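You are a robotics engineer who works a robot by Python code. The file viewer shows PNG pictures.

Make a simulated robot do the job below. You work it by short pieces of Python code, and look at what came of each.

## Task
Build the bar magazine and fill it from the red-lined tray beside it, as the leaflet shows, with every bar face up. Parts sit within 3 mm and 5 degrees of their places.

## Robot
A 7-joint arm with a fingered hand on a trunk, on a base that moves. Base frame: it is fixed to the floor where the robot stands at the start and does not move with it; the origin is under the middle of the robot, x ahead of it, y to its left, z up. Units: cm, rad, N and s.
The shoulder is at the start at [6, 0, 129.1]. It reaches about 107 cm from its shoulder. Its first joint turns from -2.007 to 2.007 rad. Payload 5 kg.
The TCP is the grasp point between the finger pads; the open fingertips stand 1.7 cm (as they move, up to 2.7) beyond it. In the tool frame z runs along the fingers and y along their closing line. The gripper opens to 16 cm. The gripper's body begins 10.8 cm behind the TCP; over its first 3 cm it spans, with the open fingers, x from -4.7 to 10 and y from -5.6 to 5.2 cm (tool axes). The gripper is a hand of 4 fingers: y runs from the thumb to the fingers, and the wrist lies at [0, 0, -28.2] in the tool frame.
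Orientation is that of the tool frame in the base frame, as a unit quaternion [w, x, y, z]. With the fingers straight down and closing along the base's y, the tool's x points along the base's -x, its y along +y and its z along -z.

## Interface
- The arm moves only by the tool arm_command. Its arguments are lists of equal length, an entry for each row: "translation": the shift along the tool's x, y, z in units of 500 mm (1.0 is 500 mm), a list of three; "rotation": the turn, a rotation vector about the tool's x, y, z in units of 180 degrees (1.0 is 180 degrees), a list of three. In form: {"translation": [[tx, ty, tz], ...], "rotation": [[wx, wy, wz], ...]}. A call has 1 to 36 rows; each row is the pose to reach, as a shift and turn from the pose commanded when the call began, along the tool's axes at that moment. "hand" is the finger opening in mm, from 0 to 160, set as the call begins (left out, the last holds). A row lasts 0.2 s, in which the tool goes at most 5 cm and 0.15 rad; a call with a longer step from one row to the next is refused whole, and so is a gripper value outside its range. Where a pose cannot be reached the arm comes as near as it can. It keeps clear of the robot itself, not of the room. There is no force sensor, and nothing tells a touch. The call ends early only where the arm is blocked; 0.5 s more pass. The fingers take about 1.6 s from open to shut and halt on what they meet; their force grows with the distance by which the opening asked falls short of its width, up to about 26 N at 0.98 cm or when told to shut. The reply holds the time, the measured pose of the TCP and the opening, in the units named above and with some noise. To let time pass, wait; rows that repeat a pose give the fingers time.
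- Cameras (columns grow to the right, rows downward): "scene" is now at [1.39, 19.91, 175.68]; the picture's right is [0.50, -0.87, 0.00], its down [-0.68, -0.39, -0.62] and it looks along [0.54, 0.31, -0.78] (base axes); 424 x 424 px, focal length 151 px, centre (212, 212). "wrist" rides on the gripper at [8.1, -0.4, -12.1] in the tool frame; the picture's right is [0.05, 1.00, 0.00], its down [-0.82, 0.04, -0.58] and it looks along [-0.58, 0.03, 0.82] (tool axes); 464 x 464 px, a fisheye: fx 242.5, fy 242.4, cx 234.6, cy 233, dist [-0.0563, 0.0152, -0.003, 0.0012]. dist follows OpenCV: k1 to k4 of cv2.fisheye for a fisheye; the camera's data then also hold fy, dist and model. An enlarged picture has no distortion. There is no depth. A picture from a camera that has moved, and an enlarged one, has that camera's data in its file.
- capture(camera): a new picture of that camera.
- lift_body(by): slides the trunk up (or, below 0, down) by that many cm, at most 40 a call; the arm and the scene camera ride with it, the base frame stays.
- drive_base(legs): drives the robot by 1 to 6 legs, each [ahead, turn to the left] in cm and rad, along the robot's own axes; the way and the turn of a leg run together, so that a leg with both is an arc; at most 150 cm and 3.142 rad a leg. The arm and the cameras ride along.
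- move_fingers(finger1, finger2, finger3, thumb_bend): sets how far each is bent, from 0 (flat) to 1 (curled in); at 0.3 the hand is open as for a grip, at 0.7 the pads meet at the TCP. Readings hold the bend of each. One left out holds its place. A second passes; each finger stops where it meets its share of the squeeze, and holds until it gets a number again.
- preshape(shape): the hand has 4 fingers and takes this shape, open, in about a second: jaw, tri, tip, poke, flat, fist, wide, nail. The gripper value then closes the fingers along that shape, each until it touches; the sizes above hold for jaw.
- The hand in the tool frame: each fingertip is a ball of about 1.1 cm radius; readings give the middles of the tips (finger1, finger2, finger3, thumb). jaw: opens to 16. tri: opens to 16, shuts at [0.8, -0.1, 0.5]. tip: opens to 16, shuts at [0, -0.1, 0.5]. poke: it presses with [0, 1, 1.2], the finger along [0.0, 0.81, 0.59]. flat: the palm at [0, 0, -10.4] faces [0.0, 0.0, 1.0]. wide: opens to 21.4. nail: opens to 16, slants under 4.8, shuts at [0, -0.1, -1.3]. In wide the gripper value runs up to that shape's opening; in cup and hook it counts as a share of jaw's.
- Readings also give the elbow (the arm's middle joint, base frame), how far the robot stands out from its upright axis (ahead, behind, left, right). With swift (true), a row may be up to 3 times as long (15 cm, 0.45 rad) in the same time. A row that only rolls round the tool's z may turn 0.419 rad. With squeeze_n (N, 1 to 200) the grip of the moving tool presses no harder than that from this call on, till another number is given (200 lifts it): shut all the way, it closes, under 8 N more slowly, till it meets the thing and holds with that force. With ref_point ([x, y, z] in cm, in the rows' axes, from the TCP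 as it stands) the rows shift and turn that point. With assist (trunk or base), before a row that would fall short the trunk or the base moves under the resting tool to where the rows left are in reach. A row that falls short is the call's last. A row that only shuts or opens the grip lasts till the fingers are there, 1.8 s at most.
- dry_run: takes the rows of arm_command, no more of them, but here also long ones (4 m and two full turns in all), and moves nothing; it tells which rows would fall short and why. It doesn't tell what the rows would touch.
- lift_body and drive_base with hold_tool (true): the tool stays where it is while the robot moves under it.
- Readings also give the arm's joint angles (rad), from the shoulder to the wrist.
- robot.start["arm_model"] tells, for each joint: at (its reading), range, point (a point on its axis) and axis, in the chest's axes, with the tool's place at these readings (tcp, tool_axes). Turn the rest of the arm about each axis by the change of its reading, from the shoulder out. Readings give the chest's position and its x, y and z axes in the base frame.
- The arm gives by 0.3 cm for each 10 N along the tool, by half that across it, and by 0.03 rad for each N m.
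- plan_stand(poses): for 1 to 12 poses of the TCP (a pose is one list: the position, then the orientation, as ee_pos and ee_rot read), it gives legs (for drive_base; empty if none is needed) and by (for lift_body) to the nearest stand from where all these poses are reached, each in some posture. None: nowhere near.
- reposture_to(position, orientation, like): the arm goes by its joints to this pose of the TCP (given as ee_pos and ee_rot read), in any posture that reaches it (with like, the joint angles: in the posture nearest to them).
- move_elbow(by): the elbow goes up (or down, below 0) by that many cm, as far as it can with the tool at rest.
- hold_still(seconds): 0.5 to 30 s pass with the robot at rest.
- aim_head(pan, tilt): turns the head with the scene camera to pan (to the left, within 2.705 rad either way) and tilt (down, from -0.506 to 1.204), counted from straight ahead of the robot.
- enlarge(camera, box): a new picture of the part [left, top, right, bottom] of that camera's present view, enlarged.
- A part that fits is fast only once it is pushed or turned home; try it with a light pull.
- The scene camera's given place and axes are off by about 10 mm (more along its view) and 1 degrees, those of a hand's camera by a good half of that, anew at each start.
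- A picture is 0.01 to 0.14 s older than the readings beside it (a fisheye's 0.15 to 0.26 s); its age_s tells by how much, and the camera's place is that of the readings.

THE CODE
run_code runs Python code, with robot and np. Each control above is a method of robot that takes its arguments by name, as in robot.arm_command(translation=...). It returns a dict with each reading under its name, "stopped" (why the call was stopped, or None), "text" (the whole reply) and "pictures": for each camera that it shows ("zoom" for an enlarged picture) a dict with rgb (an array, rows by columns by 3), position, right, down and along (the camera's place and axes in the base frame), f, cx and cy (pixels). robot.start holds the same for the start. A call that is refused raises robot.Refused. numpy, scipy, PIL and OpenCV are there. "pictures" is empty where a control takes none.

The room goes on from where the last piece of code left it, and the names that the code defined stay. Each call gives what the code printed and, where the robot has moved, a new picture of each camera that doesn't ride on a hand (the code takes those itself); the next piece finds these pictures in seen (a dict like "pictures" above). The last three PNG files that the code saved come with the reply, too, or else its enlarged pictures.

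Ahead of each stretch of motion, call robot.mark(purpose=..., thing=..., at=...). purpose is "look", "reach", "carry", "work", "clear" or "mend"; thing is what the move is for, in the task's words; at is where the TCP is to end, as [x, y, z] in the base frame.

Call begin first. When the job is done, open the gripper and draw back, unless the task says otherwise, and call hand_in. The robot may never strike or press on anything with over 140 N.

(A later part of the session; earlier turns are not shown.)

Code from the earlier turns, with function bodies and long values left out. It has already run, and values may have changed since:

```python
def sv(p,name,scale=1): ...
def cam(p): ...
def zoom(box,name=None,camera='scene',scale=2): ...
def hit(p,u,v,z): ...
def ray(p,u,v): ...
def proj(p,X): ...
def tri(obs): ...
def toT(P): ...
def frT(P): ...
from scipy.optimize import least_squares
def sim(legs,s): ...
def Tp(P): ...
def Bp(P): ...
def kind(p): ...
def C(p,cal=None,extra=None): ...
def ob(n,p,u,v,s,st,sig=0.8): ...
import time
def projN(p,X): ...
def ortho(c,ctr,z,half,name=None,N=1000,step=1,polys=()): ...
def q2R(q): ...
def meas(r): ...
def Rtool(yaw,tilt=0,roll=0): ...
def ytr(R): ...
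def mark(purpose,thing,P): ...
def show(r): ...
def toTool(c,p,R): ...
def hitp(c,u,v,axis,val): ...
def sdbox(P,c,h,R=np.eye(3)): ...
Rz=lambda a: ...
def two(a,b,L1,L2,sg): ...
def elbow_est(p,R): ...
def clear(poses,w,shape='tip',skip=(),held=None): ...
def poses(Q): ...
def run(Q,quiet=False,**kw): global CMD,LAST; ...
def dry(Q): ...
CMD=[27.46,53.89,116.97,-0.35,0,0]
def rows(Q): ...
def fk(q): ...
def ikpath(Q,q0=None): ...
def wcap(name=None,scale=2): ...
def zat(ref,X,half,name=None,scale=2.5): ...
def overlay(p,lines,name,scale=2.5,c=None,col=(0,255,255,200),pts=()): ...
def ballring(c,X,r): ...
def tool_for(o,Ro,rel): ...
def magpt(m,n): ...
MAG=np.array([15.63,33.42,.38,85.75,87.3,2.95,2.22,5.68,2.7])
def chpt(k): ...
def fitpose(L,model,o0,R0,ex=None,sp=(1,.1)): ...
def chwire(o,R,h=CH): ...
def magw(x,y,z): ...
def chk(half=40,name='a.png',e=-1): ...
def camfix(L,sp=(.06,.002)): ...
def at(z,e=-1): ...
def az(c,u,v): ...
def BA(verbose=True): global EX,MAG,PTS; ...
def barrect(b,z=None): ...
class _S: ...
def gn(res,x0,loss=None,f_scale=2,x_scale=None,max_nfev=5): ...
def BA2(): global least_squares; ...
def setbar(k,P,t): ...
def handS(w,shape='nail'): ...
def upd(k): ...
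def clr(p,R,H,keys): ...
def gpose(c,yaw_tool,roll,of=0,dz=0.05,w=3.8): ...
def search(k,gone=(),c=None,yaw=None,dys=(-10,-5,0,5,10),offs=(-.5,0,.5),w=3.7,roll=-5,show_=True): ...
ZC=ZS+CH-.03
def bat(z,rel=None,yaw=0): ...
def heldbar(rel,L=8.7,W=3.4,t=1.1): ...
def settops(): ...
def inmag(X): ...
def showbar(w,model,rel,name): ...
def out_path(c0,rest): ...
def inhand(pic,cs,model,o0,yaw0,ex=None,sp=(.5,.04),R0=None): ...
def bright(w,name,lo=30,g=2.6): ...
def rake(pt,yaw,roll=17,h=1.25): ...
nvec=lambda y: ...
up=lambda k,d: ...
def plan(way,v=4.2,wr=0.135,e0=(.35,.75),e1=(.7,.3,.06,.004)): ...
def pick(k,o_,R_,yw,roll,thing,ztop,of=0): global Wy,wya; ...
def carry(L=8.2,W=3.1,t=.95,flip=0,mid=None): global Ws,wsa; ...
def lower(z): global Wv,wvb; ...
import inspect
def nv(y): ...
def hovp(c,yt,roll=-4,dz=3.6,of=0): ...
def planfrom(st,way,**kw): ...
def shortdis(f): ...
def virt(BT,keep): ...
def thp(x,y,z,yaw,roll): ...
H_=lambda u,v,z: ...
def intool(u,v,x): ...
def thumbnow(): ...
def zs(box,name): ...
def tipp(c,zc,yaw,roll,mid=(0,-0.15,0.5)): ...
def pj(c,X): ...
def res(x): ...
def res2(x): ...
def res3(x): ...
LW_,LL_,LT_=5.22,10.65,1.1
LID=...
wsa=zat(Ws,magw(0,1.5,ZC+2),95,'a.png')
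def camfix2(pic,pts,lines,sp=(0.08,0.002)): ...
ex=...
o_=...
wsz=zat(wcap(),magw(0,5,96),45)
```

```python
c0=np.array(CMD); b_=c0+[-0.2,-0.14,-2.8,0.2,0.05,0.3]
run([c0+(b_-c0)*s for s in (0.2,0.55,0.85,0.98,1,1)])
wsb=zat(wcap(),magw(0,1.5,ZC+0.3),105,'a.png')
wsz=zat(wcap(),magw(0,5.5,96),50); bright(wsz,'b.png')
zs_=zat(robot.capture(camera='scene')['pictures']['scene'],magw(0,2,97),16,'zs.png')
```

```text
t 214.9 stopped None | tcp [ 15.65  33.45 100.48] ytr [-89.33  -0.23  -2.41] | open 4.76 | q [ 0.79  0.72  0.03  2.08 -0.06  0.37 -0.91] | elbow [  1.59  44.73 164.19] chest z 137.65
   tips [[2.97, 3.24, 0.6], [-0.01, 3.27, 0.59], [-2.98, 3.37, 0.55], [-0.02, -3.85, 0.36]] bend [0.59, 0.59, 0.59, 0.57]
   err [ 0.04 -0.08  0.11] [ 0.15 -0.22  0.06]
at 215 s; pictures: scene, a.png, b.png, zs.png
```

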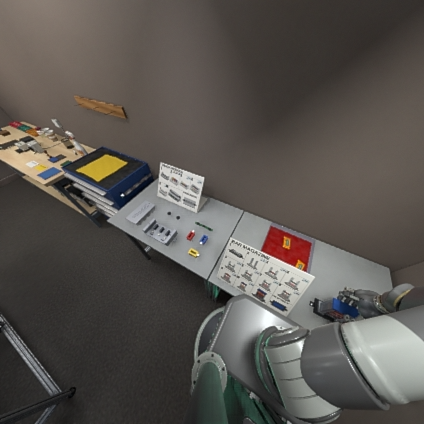

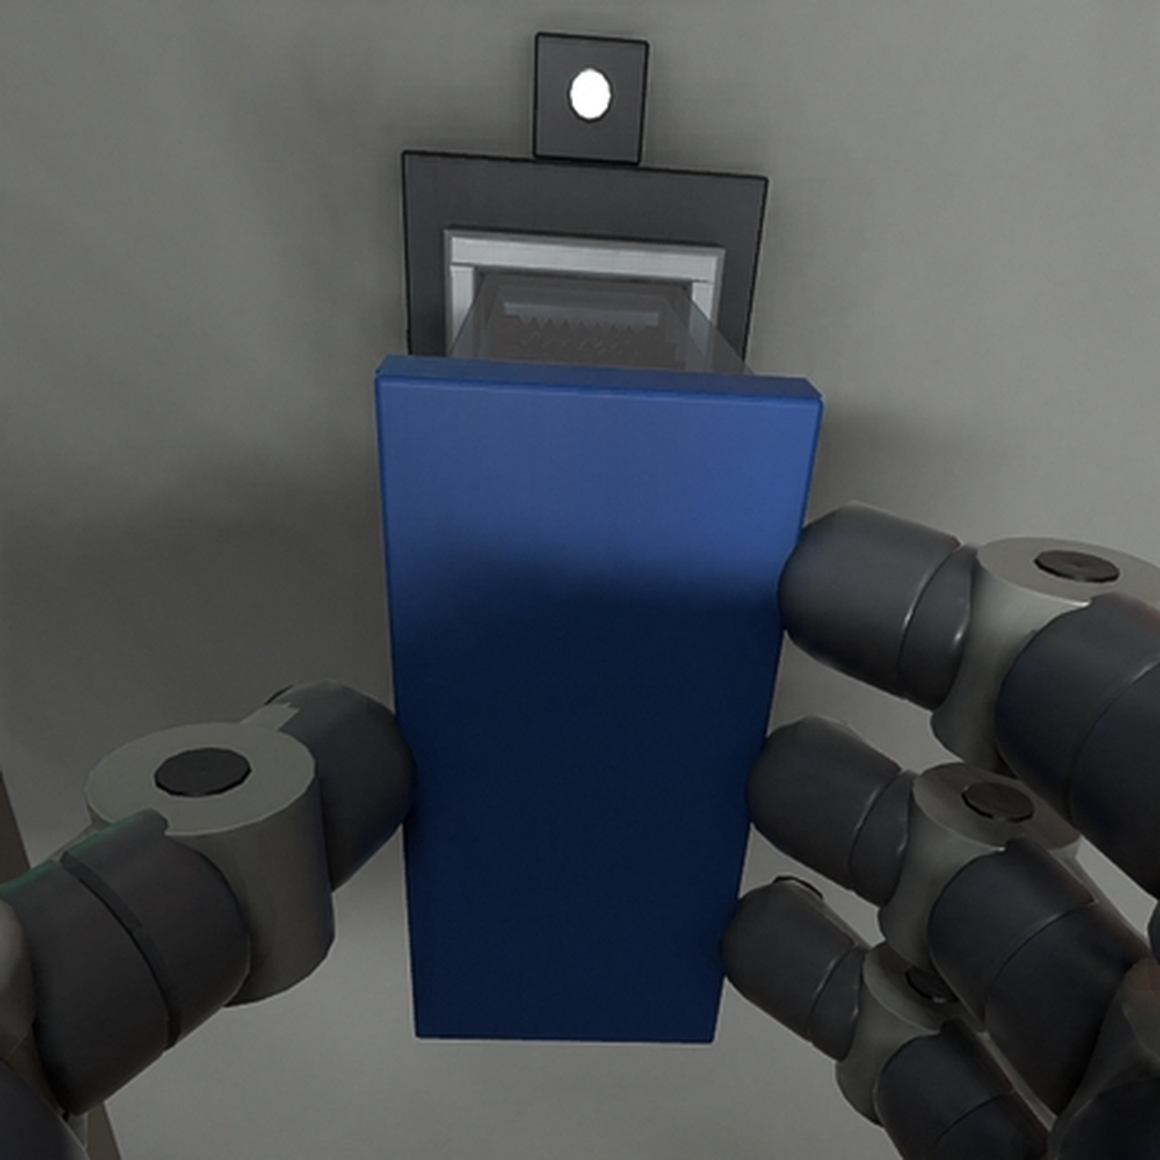

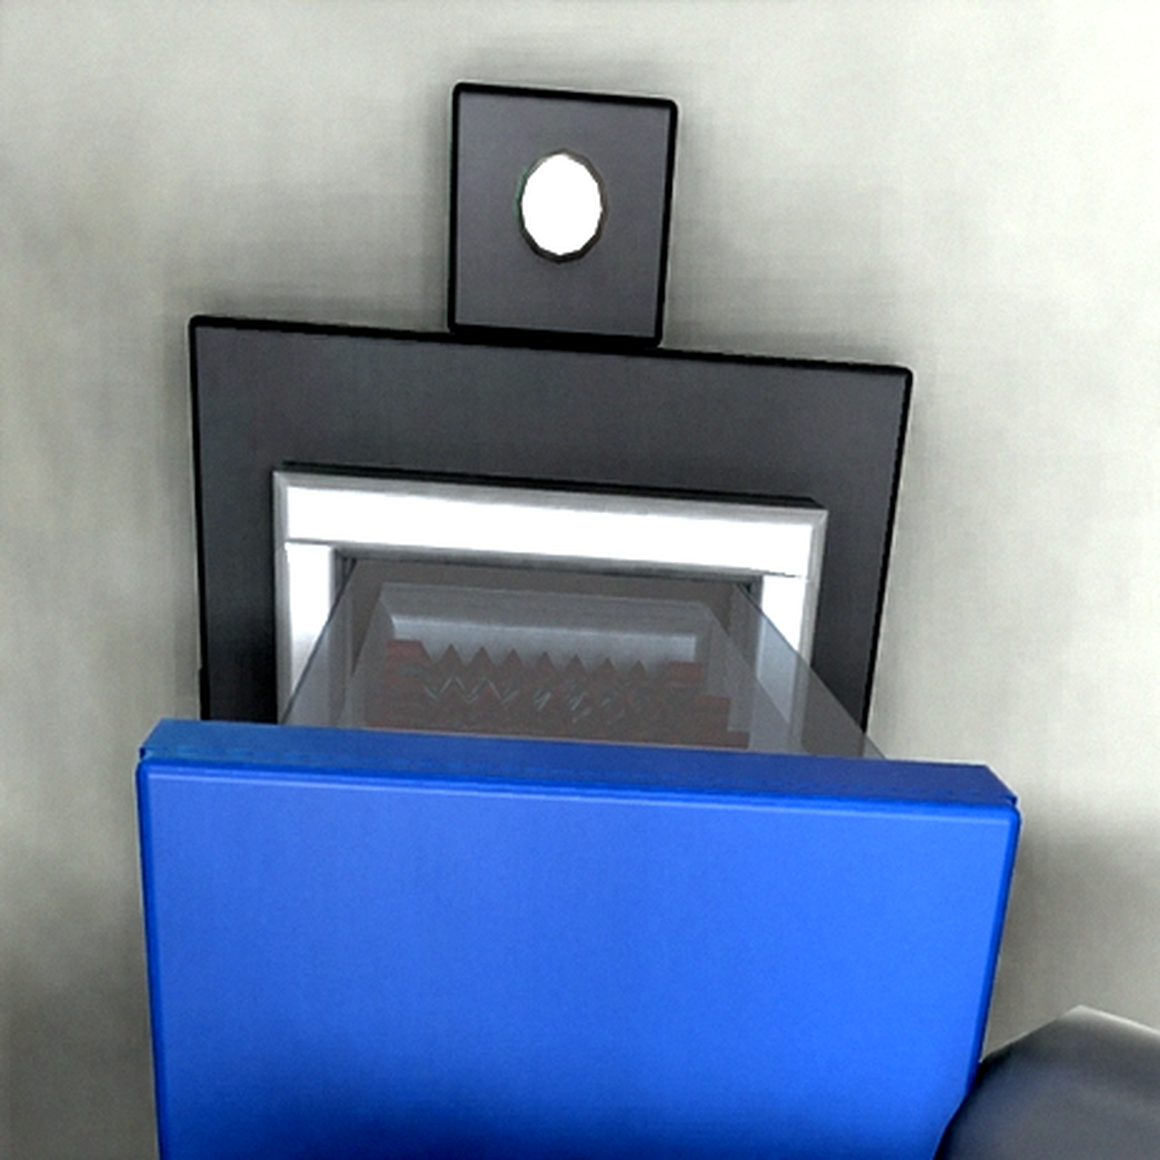

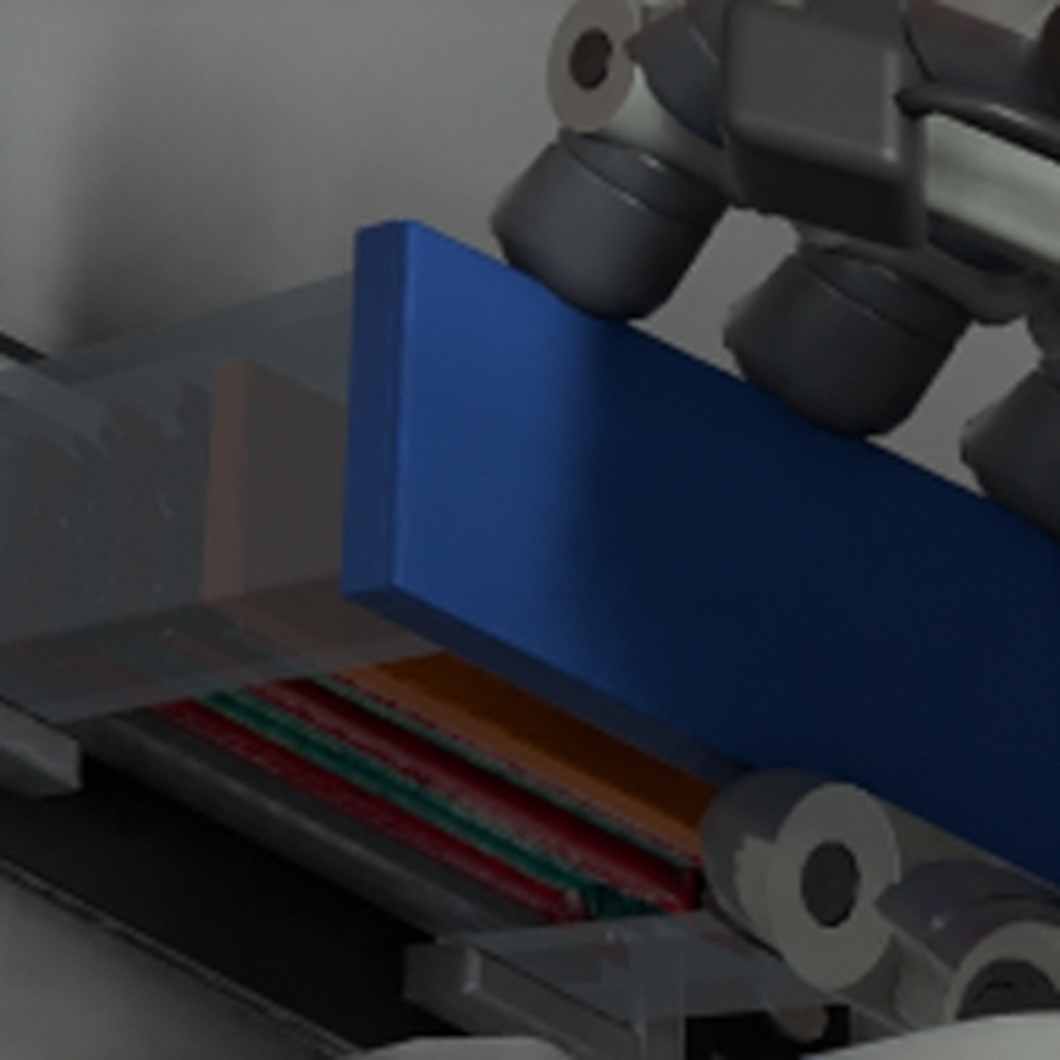

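```python
print(np.abs(wsb['position']-wsz['position']).max())
ex=camfix2(wsb,[('ocF',444,230),('ocB',726,248),('bpF',402,151),('bpB',769,177)],[((-2.18,4.89),450,358),((2.18,4.89),755,375)])
cs={'nb1':(386,355),'nb2':(807,379),'a':(375,373),'b':(823,398),'d':(416,1037),'c':(713,1043)}
BT,o_,R_=inhand(wsb,cs,LID,magw(0,0,98.6),MAG[2],ex,sp=(1,.1)); print(inmag(o_))
ex=camfix2(wsz,[('ocF',274,471),('ocB',828,510),('bpF',189,317),('bpB',914,369)],[((-2.18,4.89),280,723),((2.18,4.89),886,757)],sp=(0.08,0.002))
BT,o_,R_=inhand(wsb,cs,LID,magw(0,0,98.6),MAG[2],ex,sp=(1,.1)); print(inmag(o_))
for sx in(-1,1):
    for sy in(1,-1): print(sx,sy,inmag(o_+R_@[sx*LW_/2,sy*LL_/2,0]))
print(np.round(CMD,2),np.round(bat(98.6),2))
```

```text
0.0
camfix2 [-0.1  -0.15  0.01] [-0.19 -0.05 -0.01] [ 0.8  0.5  0.   0.7  0.5  1.1  0.6 -0.3 -2.  -0.1]
res px [ 0.5  0.1 -0.4 -0.  -0.4  0.   0.4 -0.  -0.3 -0.1  0.2 -0.1] sd [0.01 0.01 0.03] [0.27 0.52 0.12]
pose [15.44 33.38 98.51] [ 0.46 -0.55 -0.01] in tool [-0.15 -0.24  1.84]
[-0.14 -0.11 98.51]
camfix2 [-0.11 -0.18 -0.01] [-0.15 -0.08  0.09] [-0.4  1.5  0.2 -0.6  1.3  0.7  0.1 -1.2 -0.8 -0.6]
res px [ 0.5  0.1 -0.4 -0.  -0.4  0.   0.4 -0.  -0.3 -0.1  0.2 -0.1] sd [0.01 0.01 0.03] [0.27 0.52 0.12]
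pose [15.46 33.36 98.49] [ 0.56 -0.58  0.04] in tool [-0.17 -0.22  1.87]
[-0.12 -0.13 98.49]
-1 1 [-2.75  5.19 98.46]
-1 -1 [-2.71 -5.46 98.46]
1 1 [ 2.47  5.21 98.52]
1 -1 [ 2.51 -5.44 98.51]
[ 15.61  33.53 100.37 -89.4   -0.08  -2.18] [ 15.75  33.66 100.48 -89.61  -0.04  -1.6 ]
at 215 s; pictures: none, as the robot has not moved
```

```python
c0=np.array(CMD); b_=c0+[0.14,0.13,-0.03,-0.1,0,0.15]
run([b_,b_])
W_2=wcap(); wsb=zat(W_2,magw(0,1.5,ZC+0.3),105,'a.png')
wsz=zat(W_2,magw(0,5.5,96),50); bright(wsz,'b.png')
```

```text
t 215.3 stopped None | tcp [ 15.9   33.67 100.39] ytr [-89.09   0.03  -1.88] | open 4.76 | q [ 0.76  0.72  0.02  2.08 -0.06  0.38 -0.9 ] | elbow [  2.03  44.69 164.19] chest z 137.66
   tips [[2.97, 3.24, 0.6], [-0.01, 3.27, 0.59], [-2.98, 3.37, 0.55], [-0.02, -3.85, 0.36]] bend [0.59, 0.59, 0.59, 0.57]
   err [0.15 0.01 0.05] [-0.11  0.15  0.41]
at 215 s; pictures: scene, a.png, b.png
```

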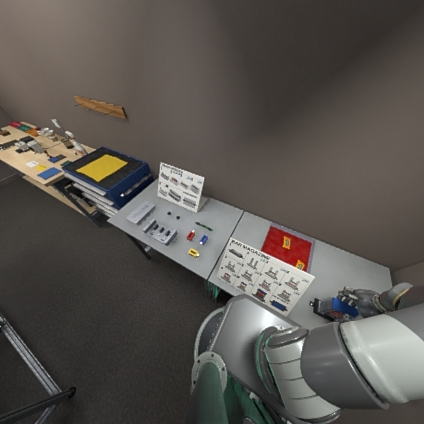

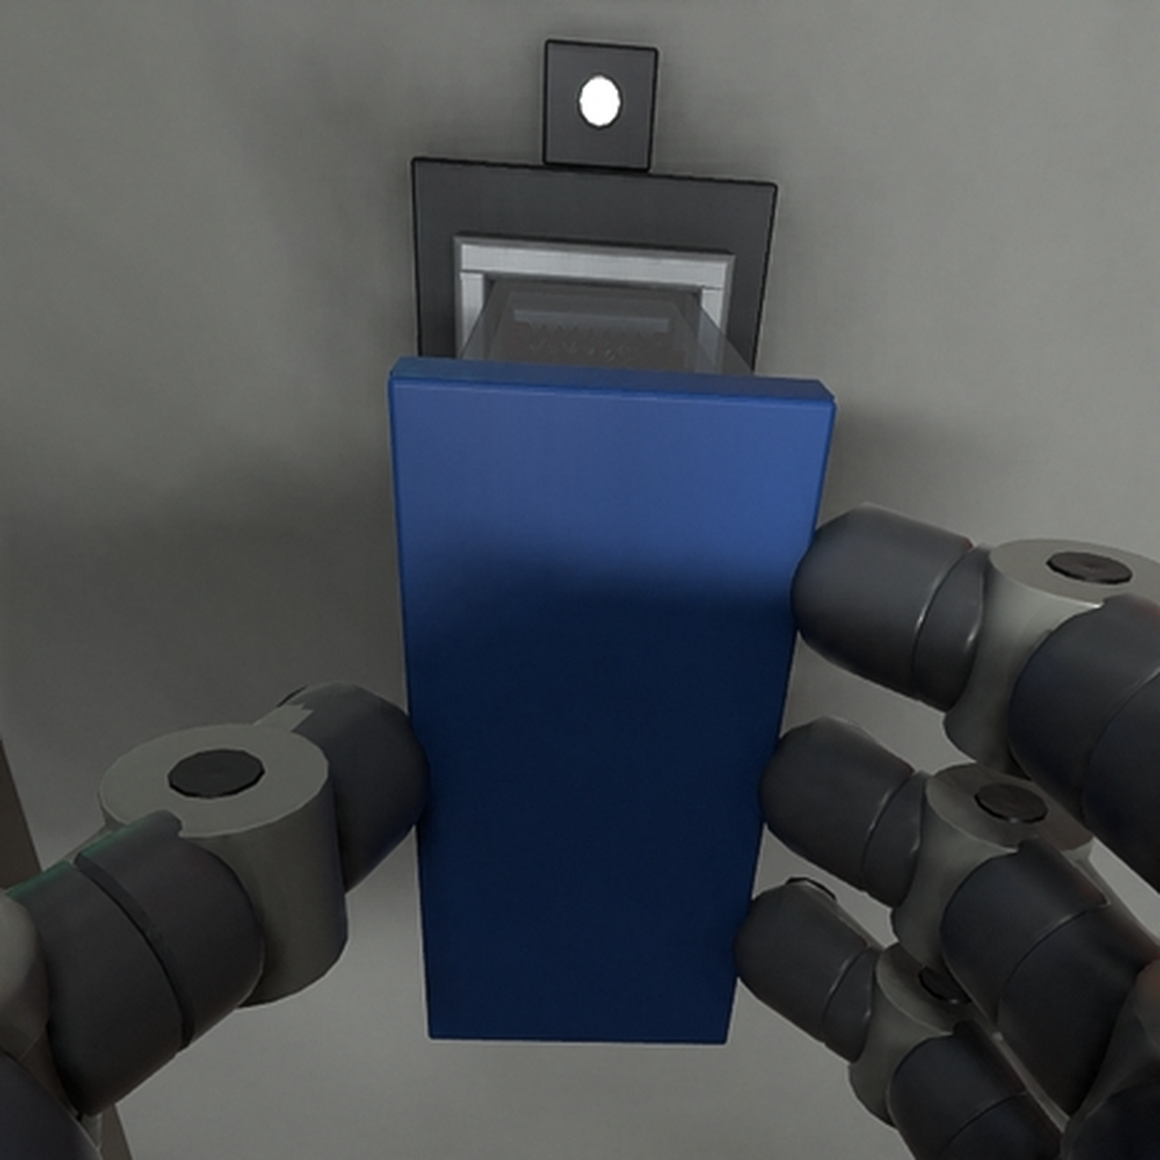

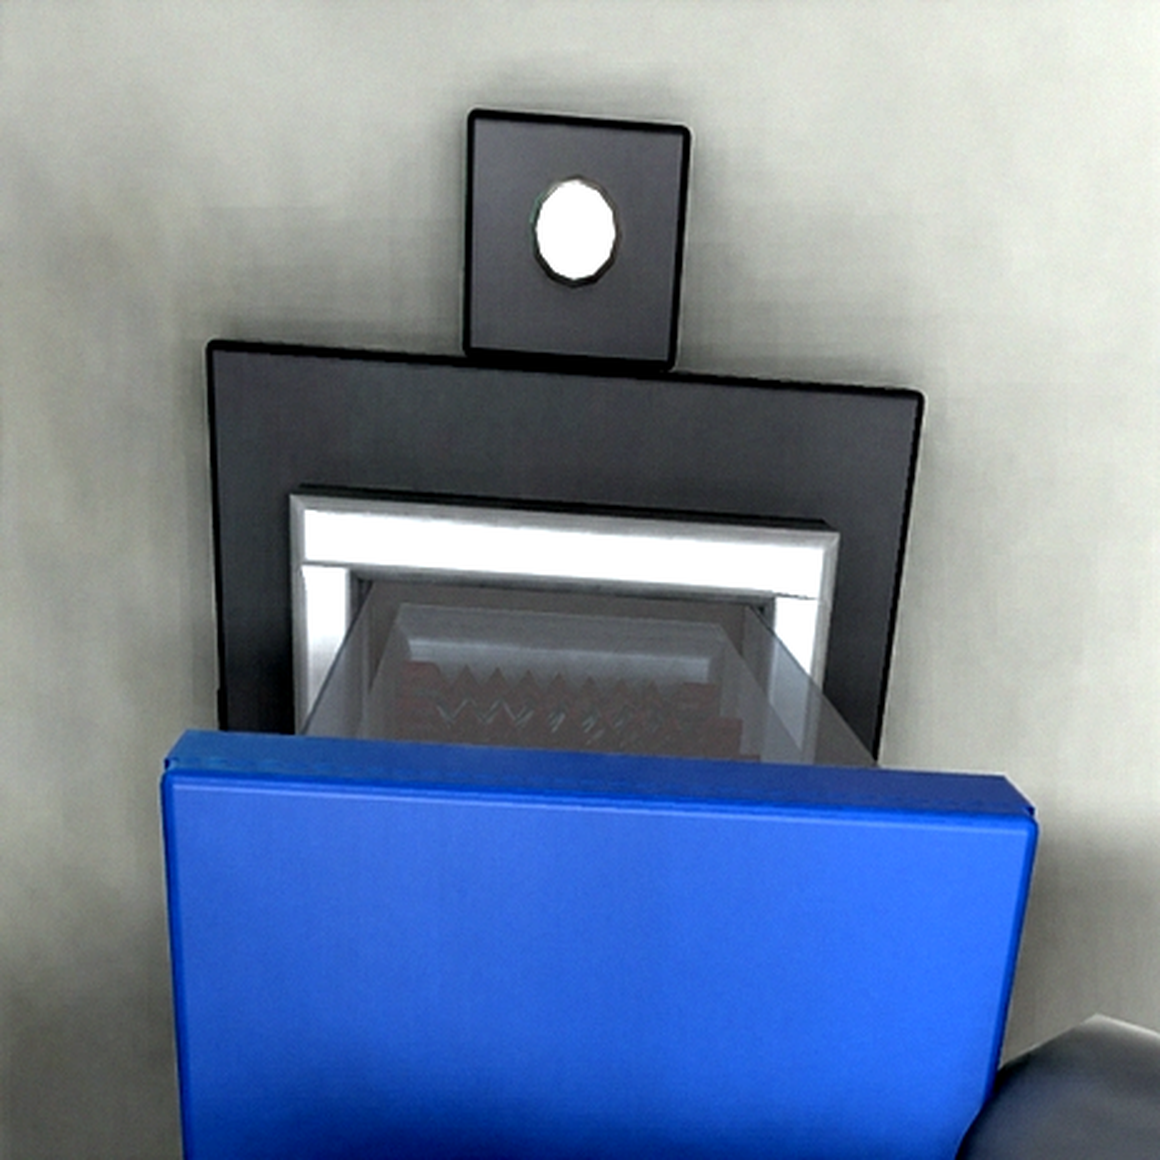

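```python
ex=camfix2(wsz,[('ocF',290,493),('ocB',840,532),('bpF',206,340),('bpB',926,392)],[((-2.18,4.89),301,735),((2.18,4.89),880,767)],sp=(0.1,0.002))
cs={'nb1':(400,356),'nb2':(820,380),'a':(388,375),'b':(836,399),'d':(429,1038),'c':(727,1044)}
BT,o_,R_=inhand(wsb,cs,LID,magw(0,0,98.5),MAG[2],ex,sp=(1,.1)); print(inmag(o_))
for sx in(-1,1):
    for sy in(1,-1): print(sx,sy,inmag(o_+R_@[sx*LW_/2,sy*LL_/2,0]))
```

```text
camfix2 [-0.25 -0.08  0.01] [ 0.05 -0.42 -0.06] [ 0.7  1.4  1.2 -0.3  2.5 -0.1  1.2 -1.5 -2.5 -2.4]
res px [ 0.3  0.3 -0.4  0.  -0.3 -0.3  0.4  0.   0.  -0.1  0.  -0. ] sd [0.01 0.01 0.03] [0.26 0.51 0.11]
pose [15.56 33.49 98.48] [ 0.66 -0.55 -0.2 ] in tool [-0.17 -0.25  1.85]
[-0.02 -0.   98.48]
-1 1 [-2.66  5.31 98.44]
-1 -1 [-2.6  -5.34 98.47]
1 1 [ 2.56  5.34 98.49]
1 -1 [ 2.62 -5.31 98.52]
at 215 s; pictures: none, as the robot has not moved
```

```python
time.sleep(0.5)
wsb_,wsz_=wsb,wsz
W_2=wcap(); wsb=zat(W_2,magw(0,1.5,ZC+0.3),105,'a.png')
wsz=zat(W_2,magw(0,5.5,96),50); bright(wsz,'b.png')
print(wsz['cx'],wsz['cy'],wsz_['cx'],wsz_['cy'],wsz['position'],wsz_['position'])
```

```text
238.7 678.9 238.7 678.9 [ 75.67  30.55 112.49] [ 75.67  30.55 112.49]
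at 215 s; pictures: a.png, b.png
```

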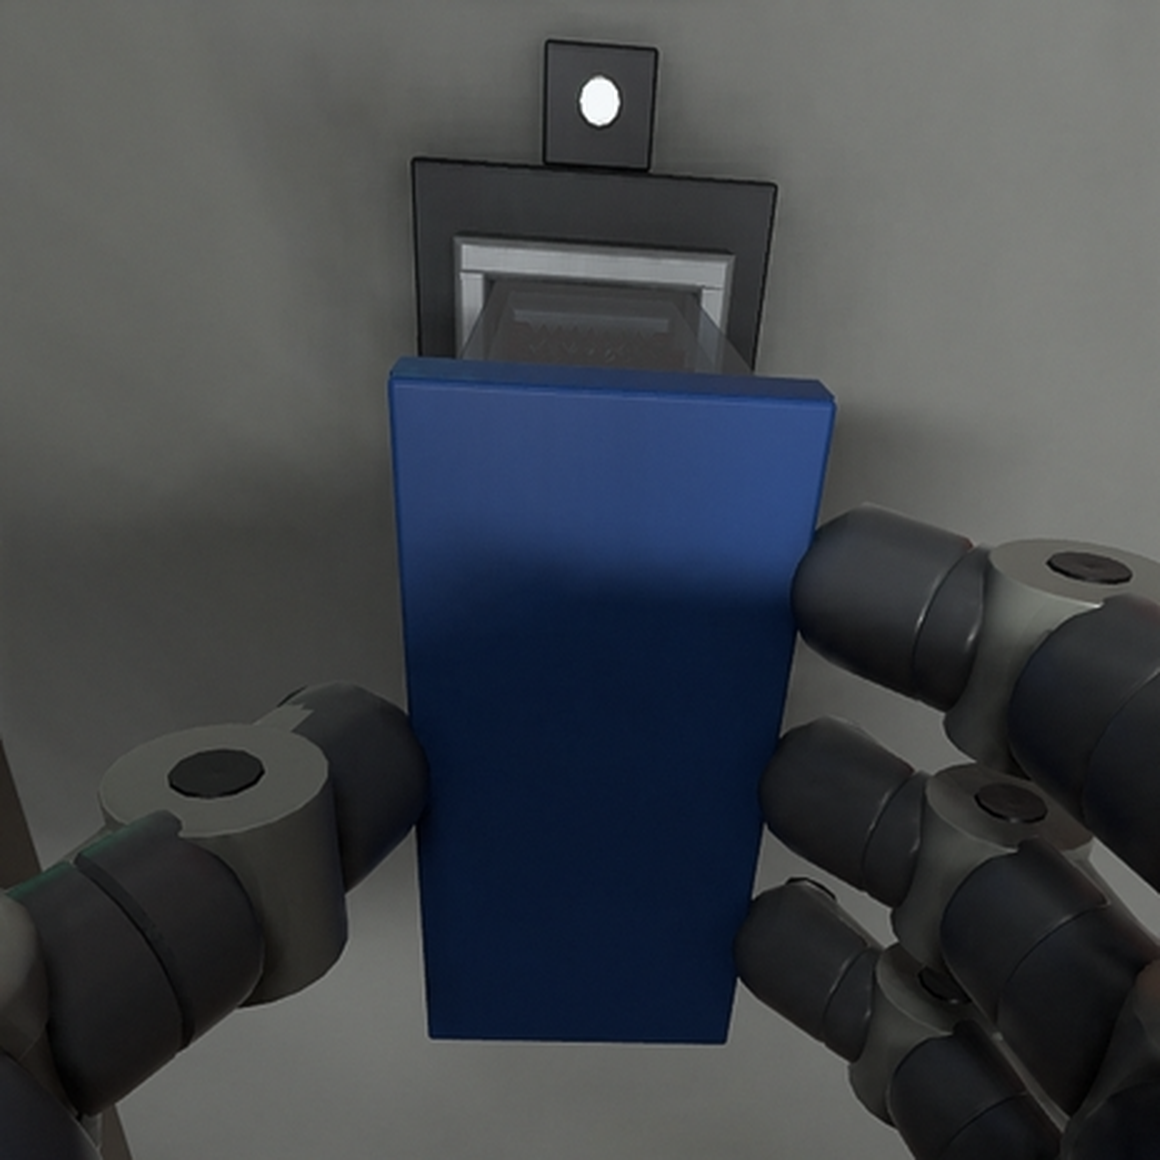

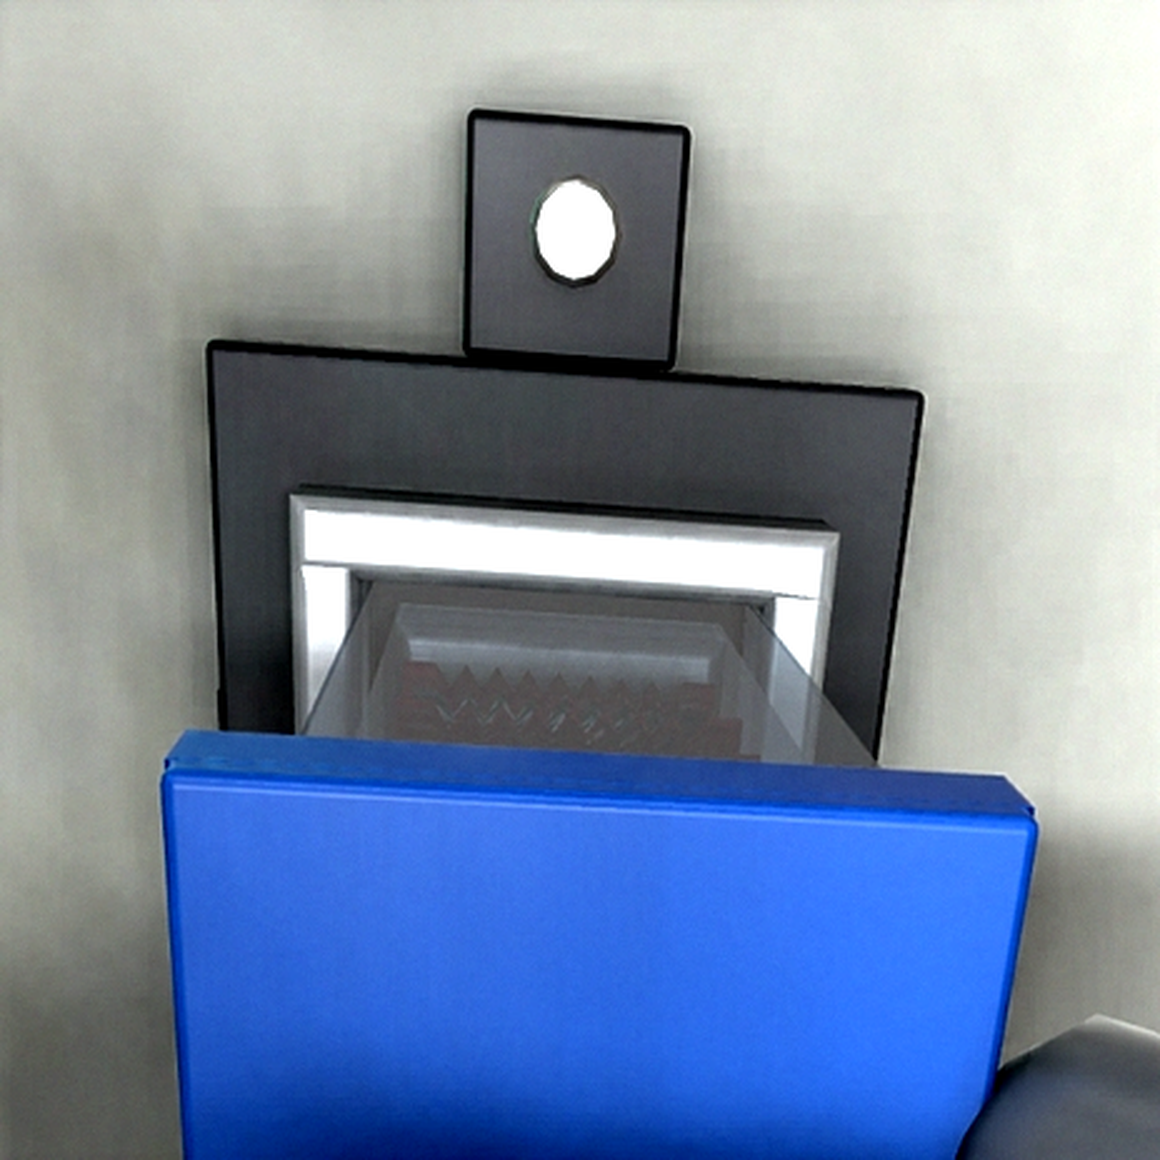

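```python
c0=np.array(CMD); b_=c0+[-0.02,-0.02,-0.08,0,0,0]
run([b_,b_,b_])
W_2=wcap(); wsb=zat(W_2,magw(0,1.5,ZC+0.3),105,'a.png')
wsz=zat(W_2,magw(0,5.5,96),50); bright(wsz,'b.png')
```

```text
t 216.2 stopped None | tcp [ 15.83  33.63 100.37] ytr [-89.34   0.02  -1.88] | open 4.76 | q [ 0.76  0.72  0.02  2.08 -0.06  0.38 -0.9 ] | elbow [  2.1   44.67 163.98] chest z 137.65
   tips [[2.97, 3.24, 0.6], [-0.01, 3.27, 0.59], [-2.98, 3.37, 0.55], [-0.02, -3.85, 0.36]] bend [0.59, 0.59, 0.59, 0.57]
   err [ 0.1  -0.01  0.11] [-0.1   0.15  0.16]
at 216 s; pictures: scene, a.png, b.png
```

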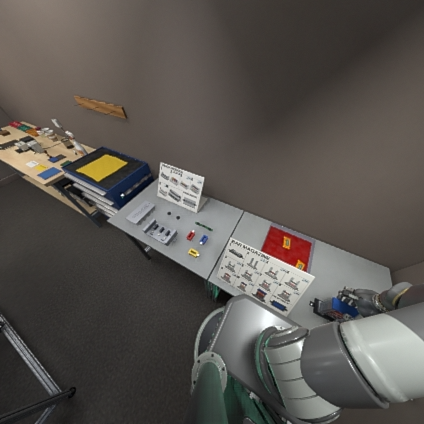

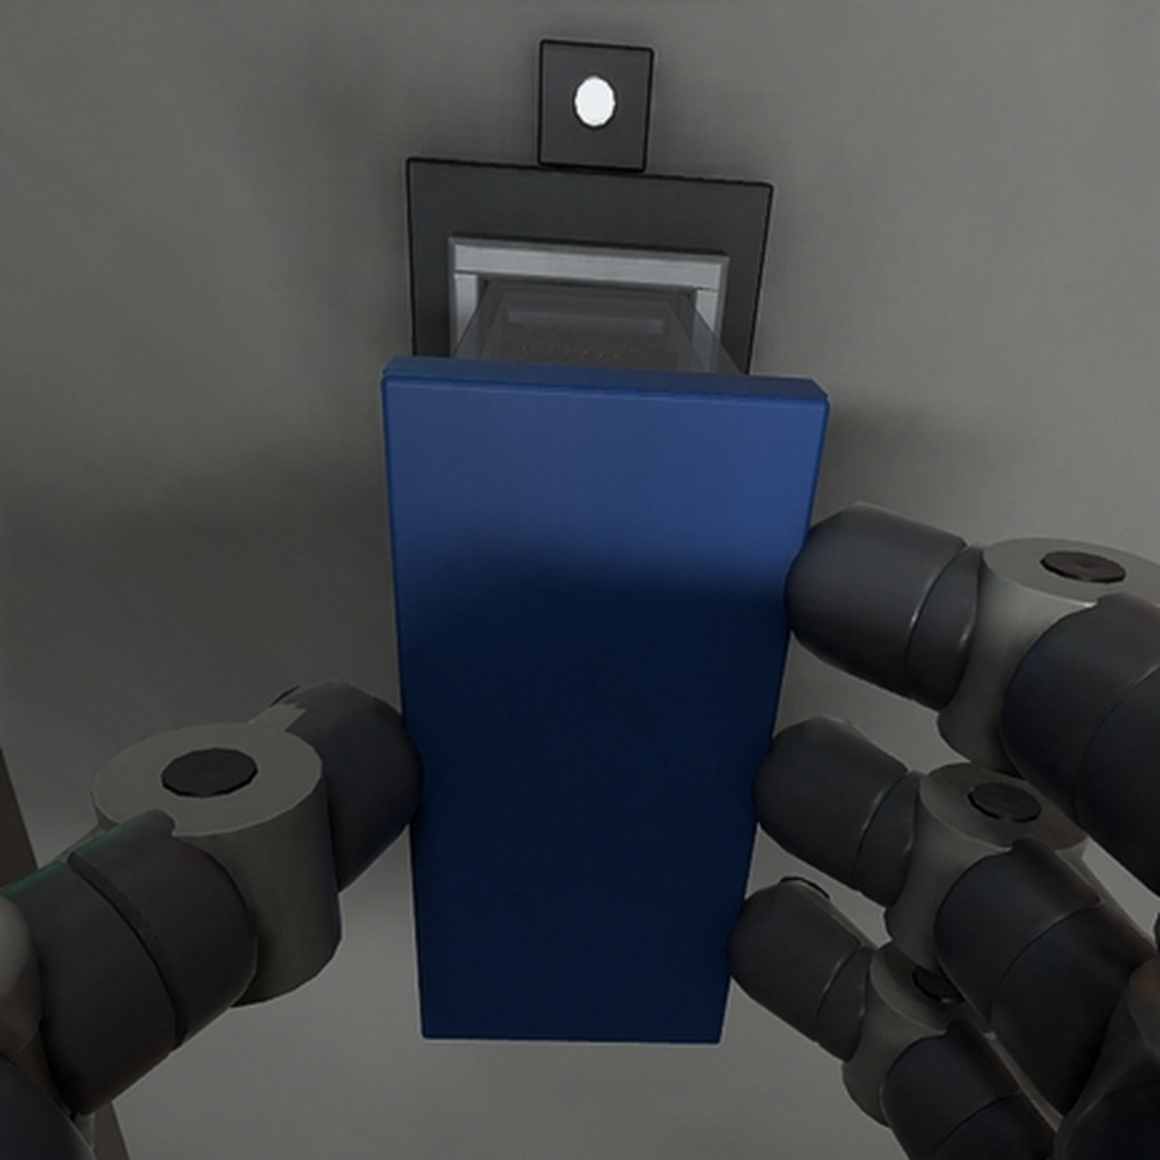

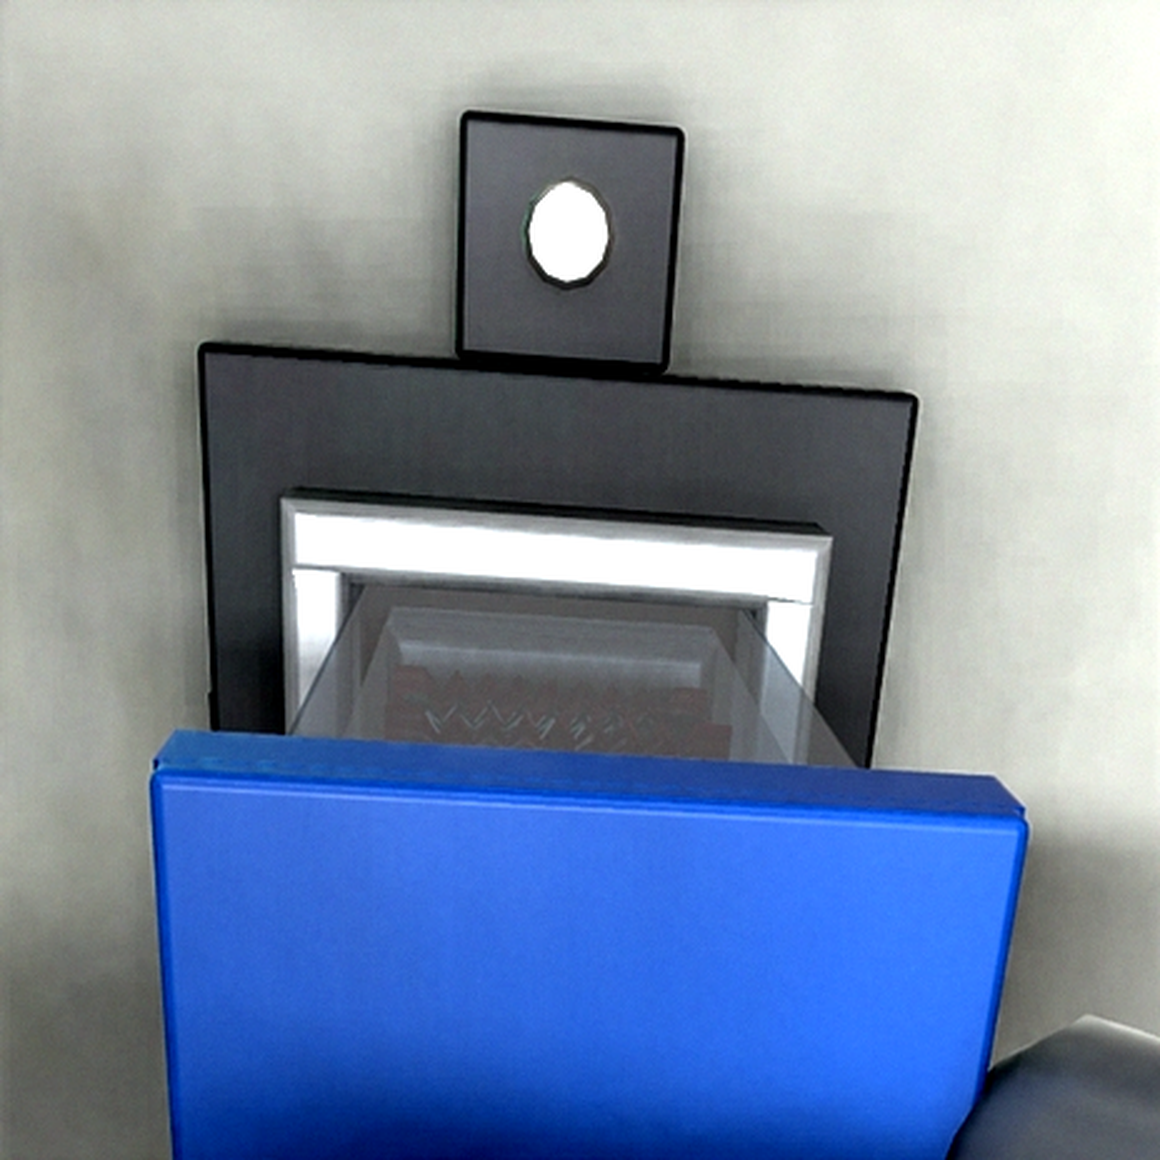

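```python
ex=camfix2(wsz,[('ocF',280,497),('ocB',833,536),('bpF',197,342),('bpB',919,394)],[((-2.18,4.89),291,735),((2.18,4.89),868,768)],sp=(0.12,0.002))
cs={'nb1':(393,355),'nb2':(814,379),'a':(381,374),'b':(830,398),'d':(423,1037),'c':(720,1043)}
BT,o_,R_=inhand(wsb,cs,LID,magw(0,0,98.5),MAG[2],ex,sp=(1,.1)); m_=inmag(o_); print(m_)
assert np.abs(m_[:2]).max()<0.08
c0=np.array(CMD); b_=c0+[-m_[0]*0.5,0.03-m_[1]*0.5,0,-0.1,0,0]
run([b_+[0,0,-d,0,0,0] for d in (0.15,0.4,0.65,0.85,0.9,0.9)])
W_2=wcap(); wsb=zat(W_2,magw(0,1.5,ZC-0.3),105,'a.png')
wsz=zat(W_2,magw(0,5.5,95.3),50); bright(wsz,'b.png')
```

```text
camfix2 [-0.13 -0.06 -0.04] [ 0.06 -0.32 -0.  ] [ 0.8  0.6  0.6 -1.   1.5  0.6  1.1 -0.8 -1.5 -1.8]
res px [ 0.3  0.2 -0.4 -0.  -0.3 -0.2  0.4  0.1 -0.2 -0.1  0.2 -0.1] sd [0.01 0.01 0.03] [0.26 0.51 0.12]
pose [15.56 33.51 98.38] [ 0.66 -0.46 -0.02] in tool [-0.13 -0.24  1.87]
[-0.02  0.02 98.38]
t 217.5 stopped None | tcp [15.73 33.66 99.45] ytr [-89.34   0.02  -1.88] | open 4.76 | q [ 0.77  0.74  0.02  2.07 -0.06  0.35 -0.89] | elbow [  2.57  44.55 163.61] chest z 137.66
   tips [[2.97, 3.24, 0.6], [-0.01, 3.27, 0.59], [-2.98, 3.37, 0.55], [-0.02, -3.85, 0.36]] bend [0.59, 0.59, 0.59, 0.57]
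   err [-0.01  0.    0.09] [-0.1   0.15  0.26]
at 218 s; pictures: scene, a.png, b.png
```

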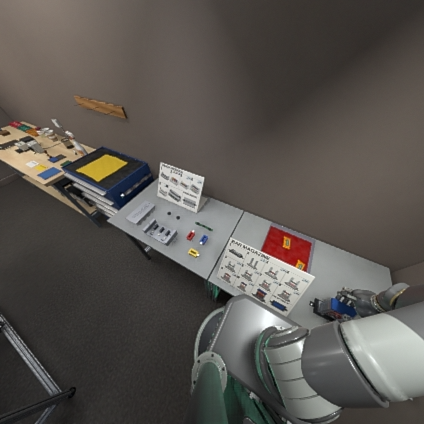

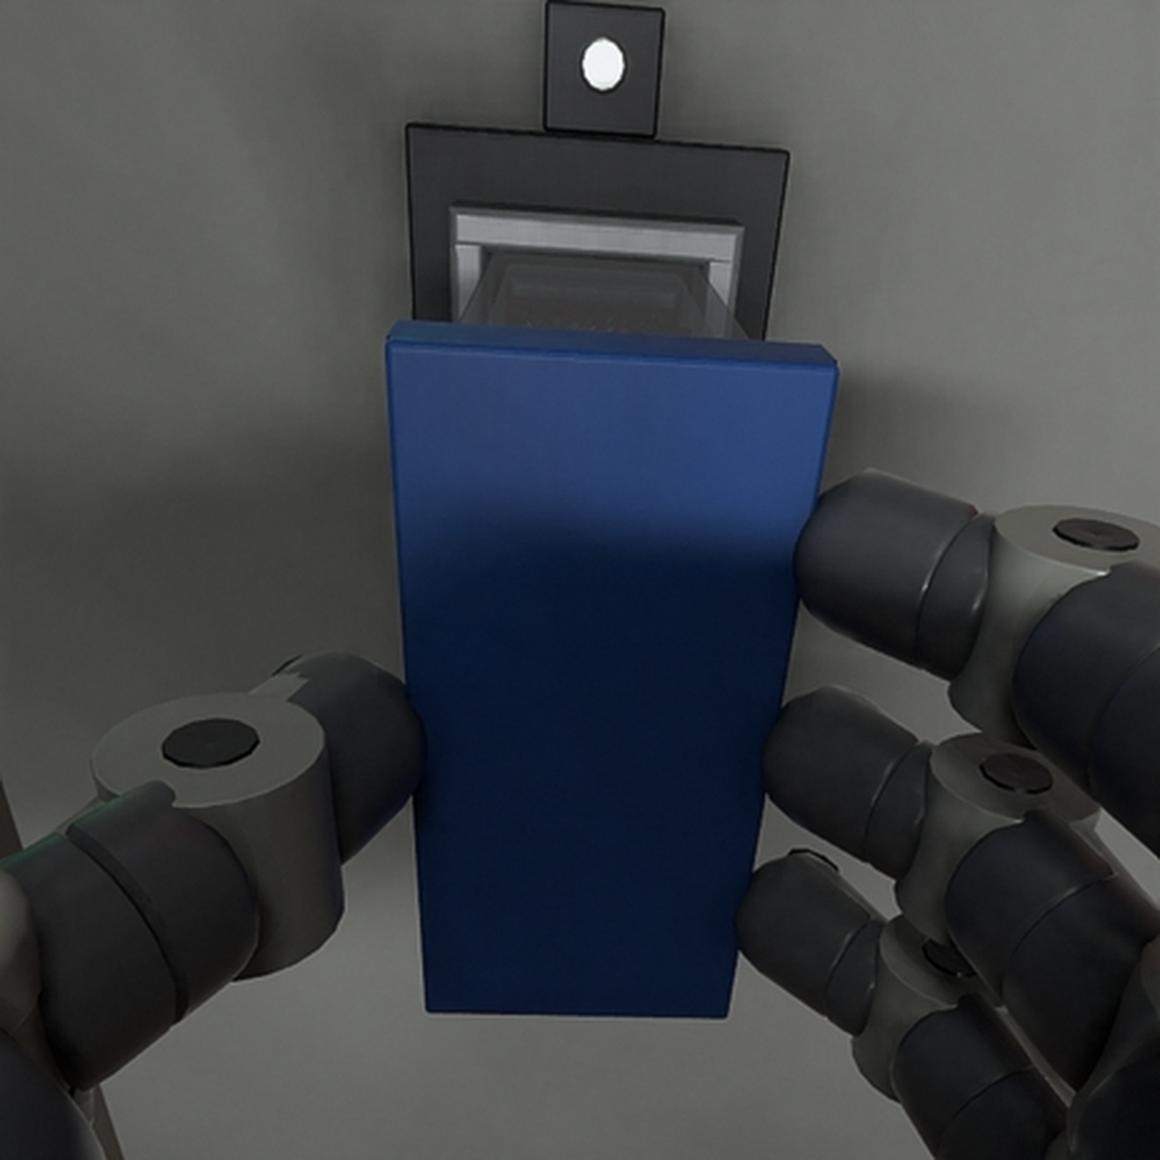

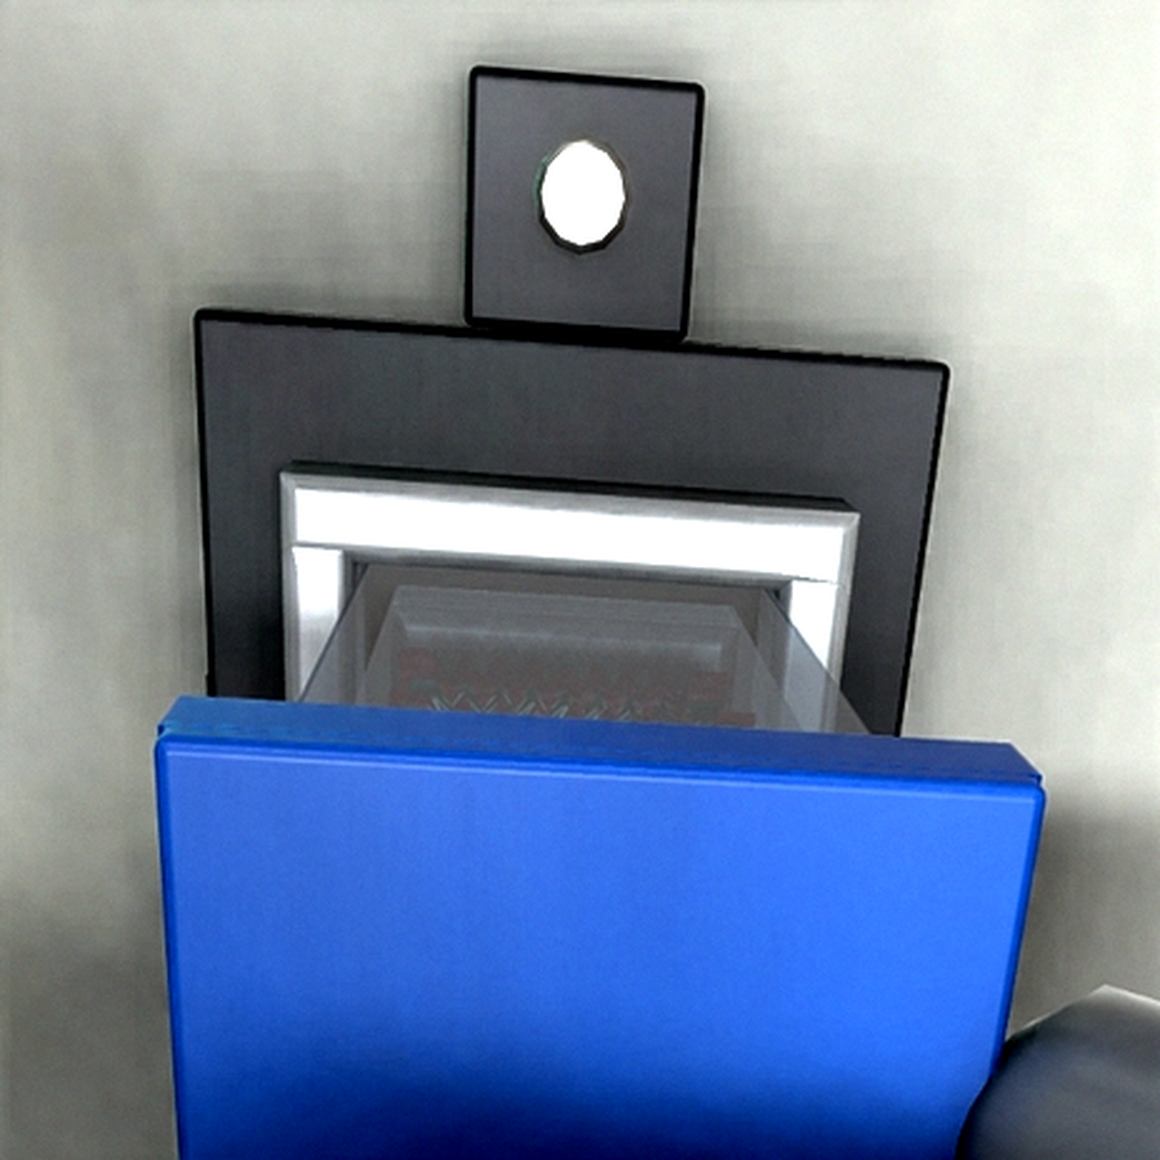

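```python
ex=camfix2(wsz,[('ocF',279,472),('ocB',861,513),('bpF',194,309),('bpB',951,363)],[((-2.18,4.89),299,701),((2.18,4.89),894,736)],sp=(0.12,0.002))
cs={'nb1':(398,320),'nb2':(824,345),'a':(386,339),'b':(840,364),'d':(426,1012),'c':(727,1018)}
BT,o_,R_=inhand(wsb,cs,LID,magw(0,0,97.6),MAG[2],ex,sp=(1,.1)); m_=inmag(o_); print(m_)
```

```text
camfix2 [-0.23 -0.27 -0.  ] [ 0.33 -0.36  0.01] [ 1.7 -0.1  1.6 -2.7  0.2  0.5  1.7 -1.5 -0.1 -5. ]
res px [ 0.2  0.2 -0.6  0.1 -0.3 -0.3  0.5  0.1 -0.2 -0.1  0.3 -0.1] sd [0.01 0.01 0.03] [0.26 0.51 0.11]
pose [15.52 33.48 97.37] [ 0.44 -0.34  0.07] in tool [-0.18 -0.29  1.97]
[-0.07 -0.02 97.37]
at 218 s; pictures: none, as the robot has not moved
```

```python
c0=np.array(CMD); ZLID=c0[2]
mark('work','lid, pressed home',c0[:3]+[0,0,-0.7])
run([c0+[0,0,-d,0,0,0] for d in (0.2,0.45,0.7,0.75,0.75)])
W_2=wcap(); wsb=zat(W_2,magw(0,1.5,ZC-0.3),105,'a.png')
wsz=zat(W_2,magw(0,5.5,95.3),50); bright(wsz,'b.png')
zp=zat(robot.capture(camera='scene')['pictures']['scene'],magw(0,2,94),20,'zs.png')
```

```text
t 218.6 stopped None | tcp [15.89 33.52 99.29] ytr [-89.34  -0.02  -2.13] | open 4.84 | q [ 0.77  0.75  0.02  2.07 -0.06  0.35 -0.89] | elbow [  2.44  44.67 163.37] chest z 137.67
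   tips [[3.06, 3.17, 0.56], [-0.04, 3.26, 0.6], [-3.04, 3.25, 0.55], [-0.02, -3.85, 0.36]] bend [0.59, 0.59, 0.59, 0.57]
   err [ 0.15 -0.14  0.68] [-0.05 -0.1   0.26]
at 219 s; pictures: scene, a.png, b.png, zs.png
```

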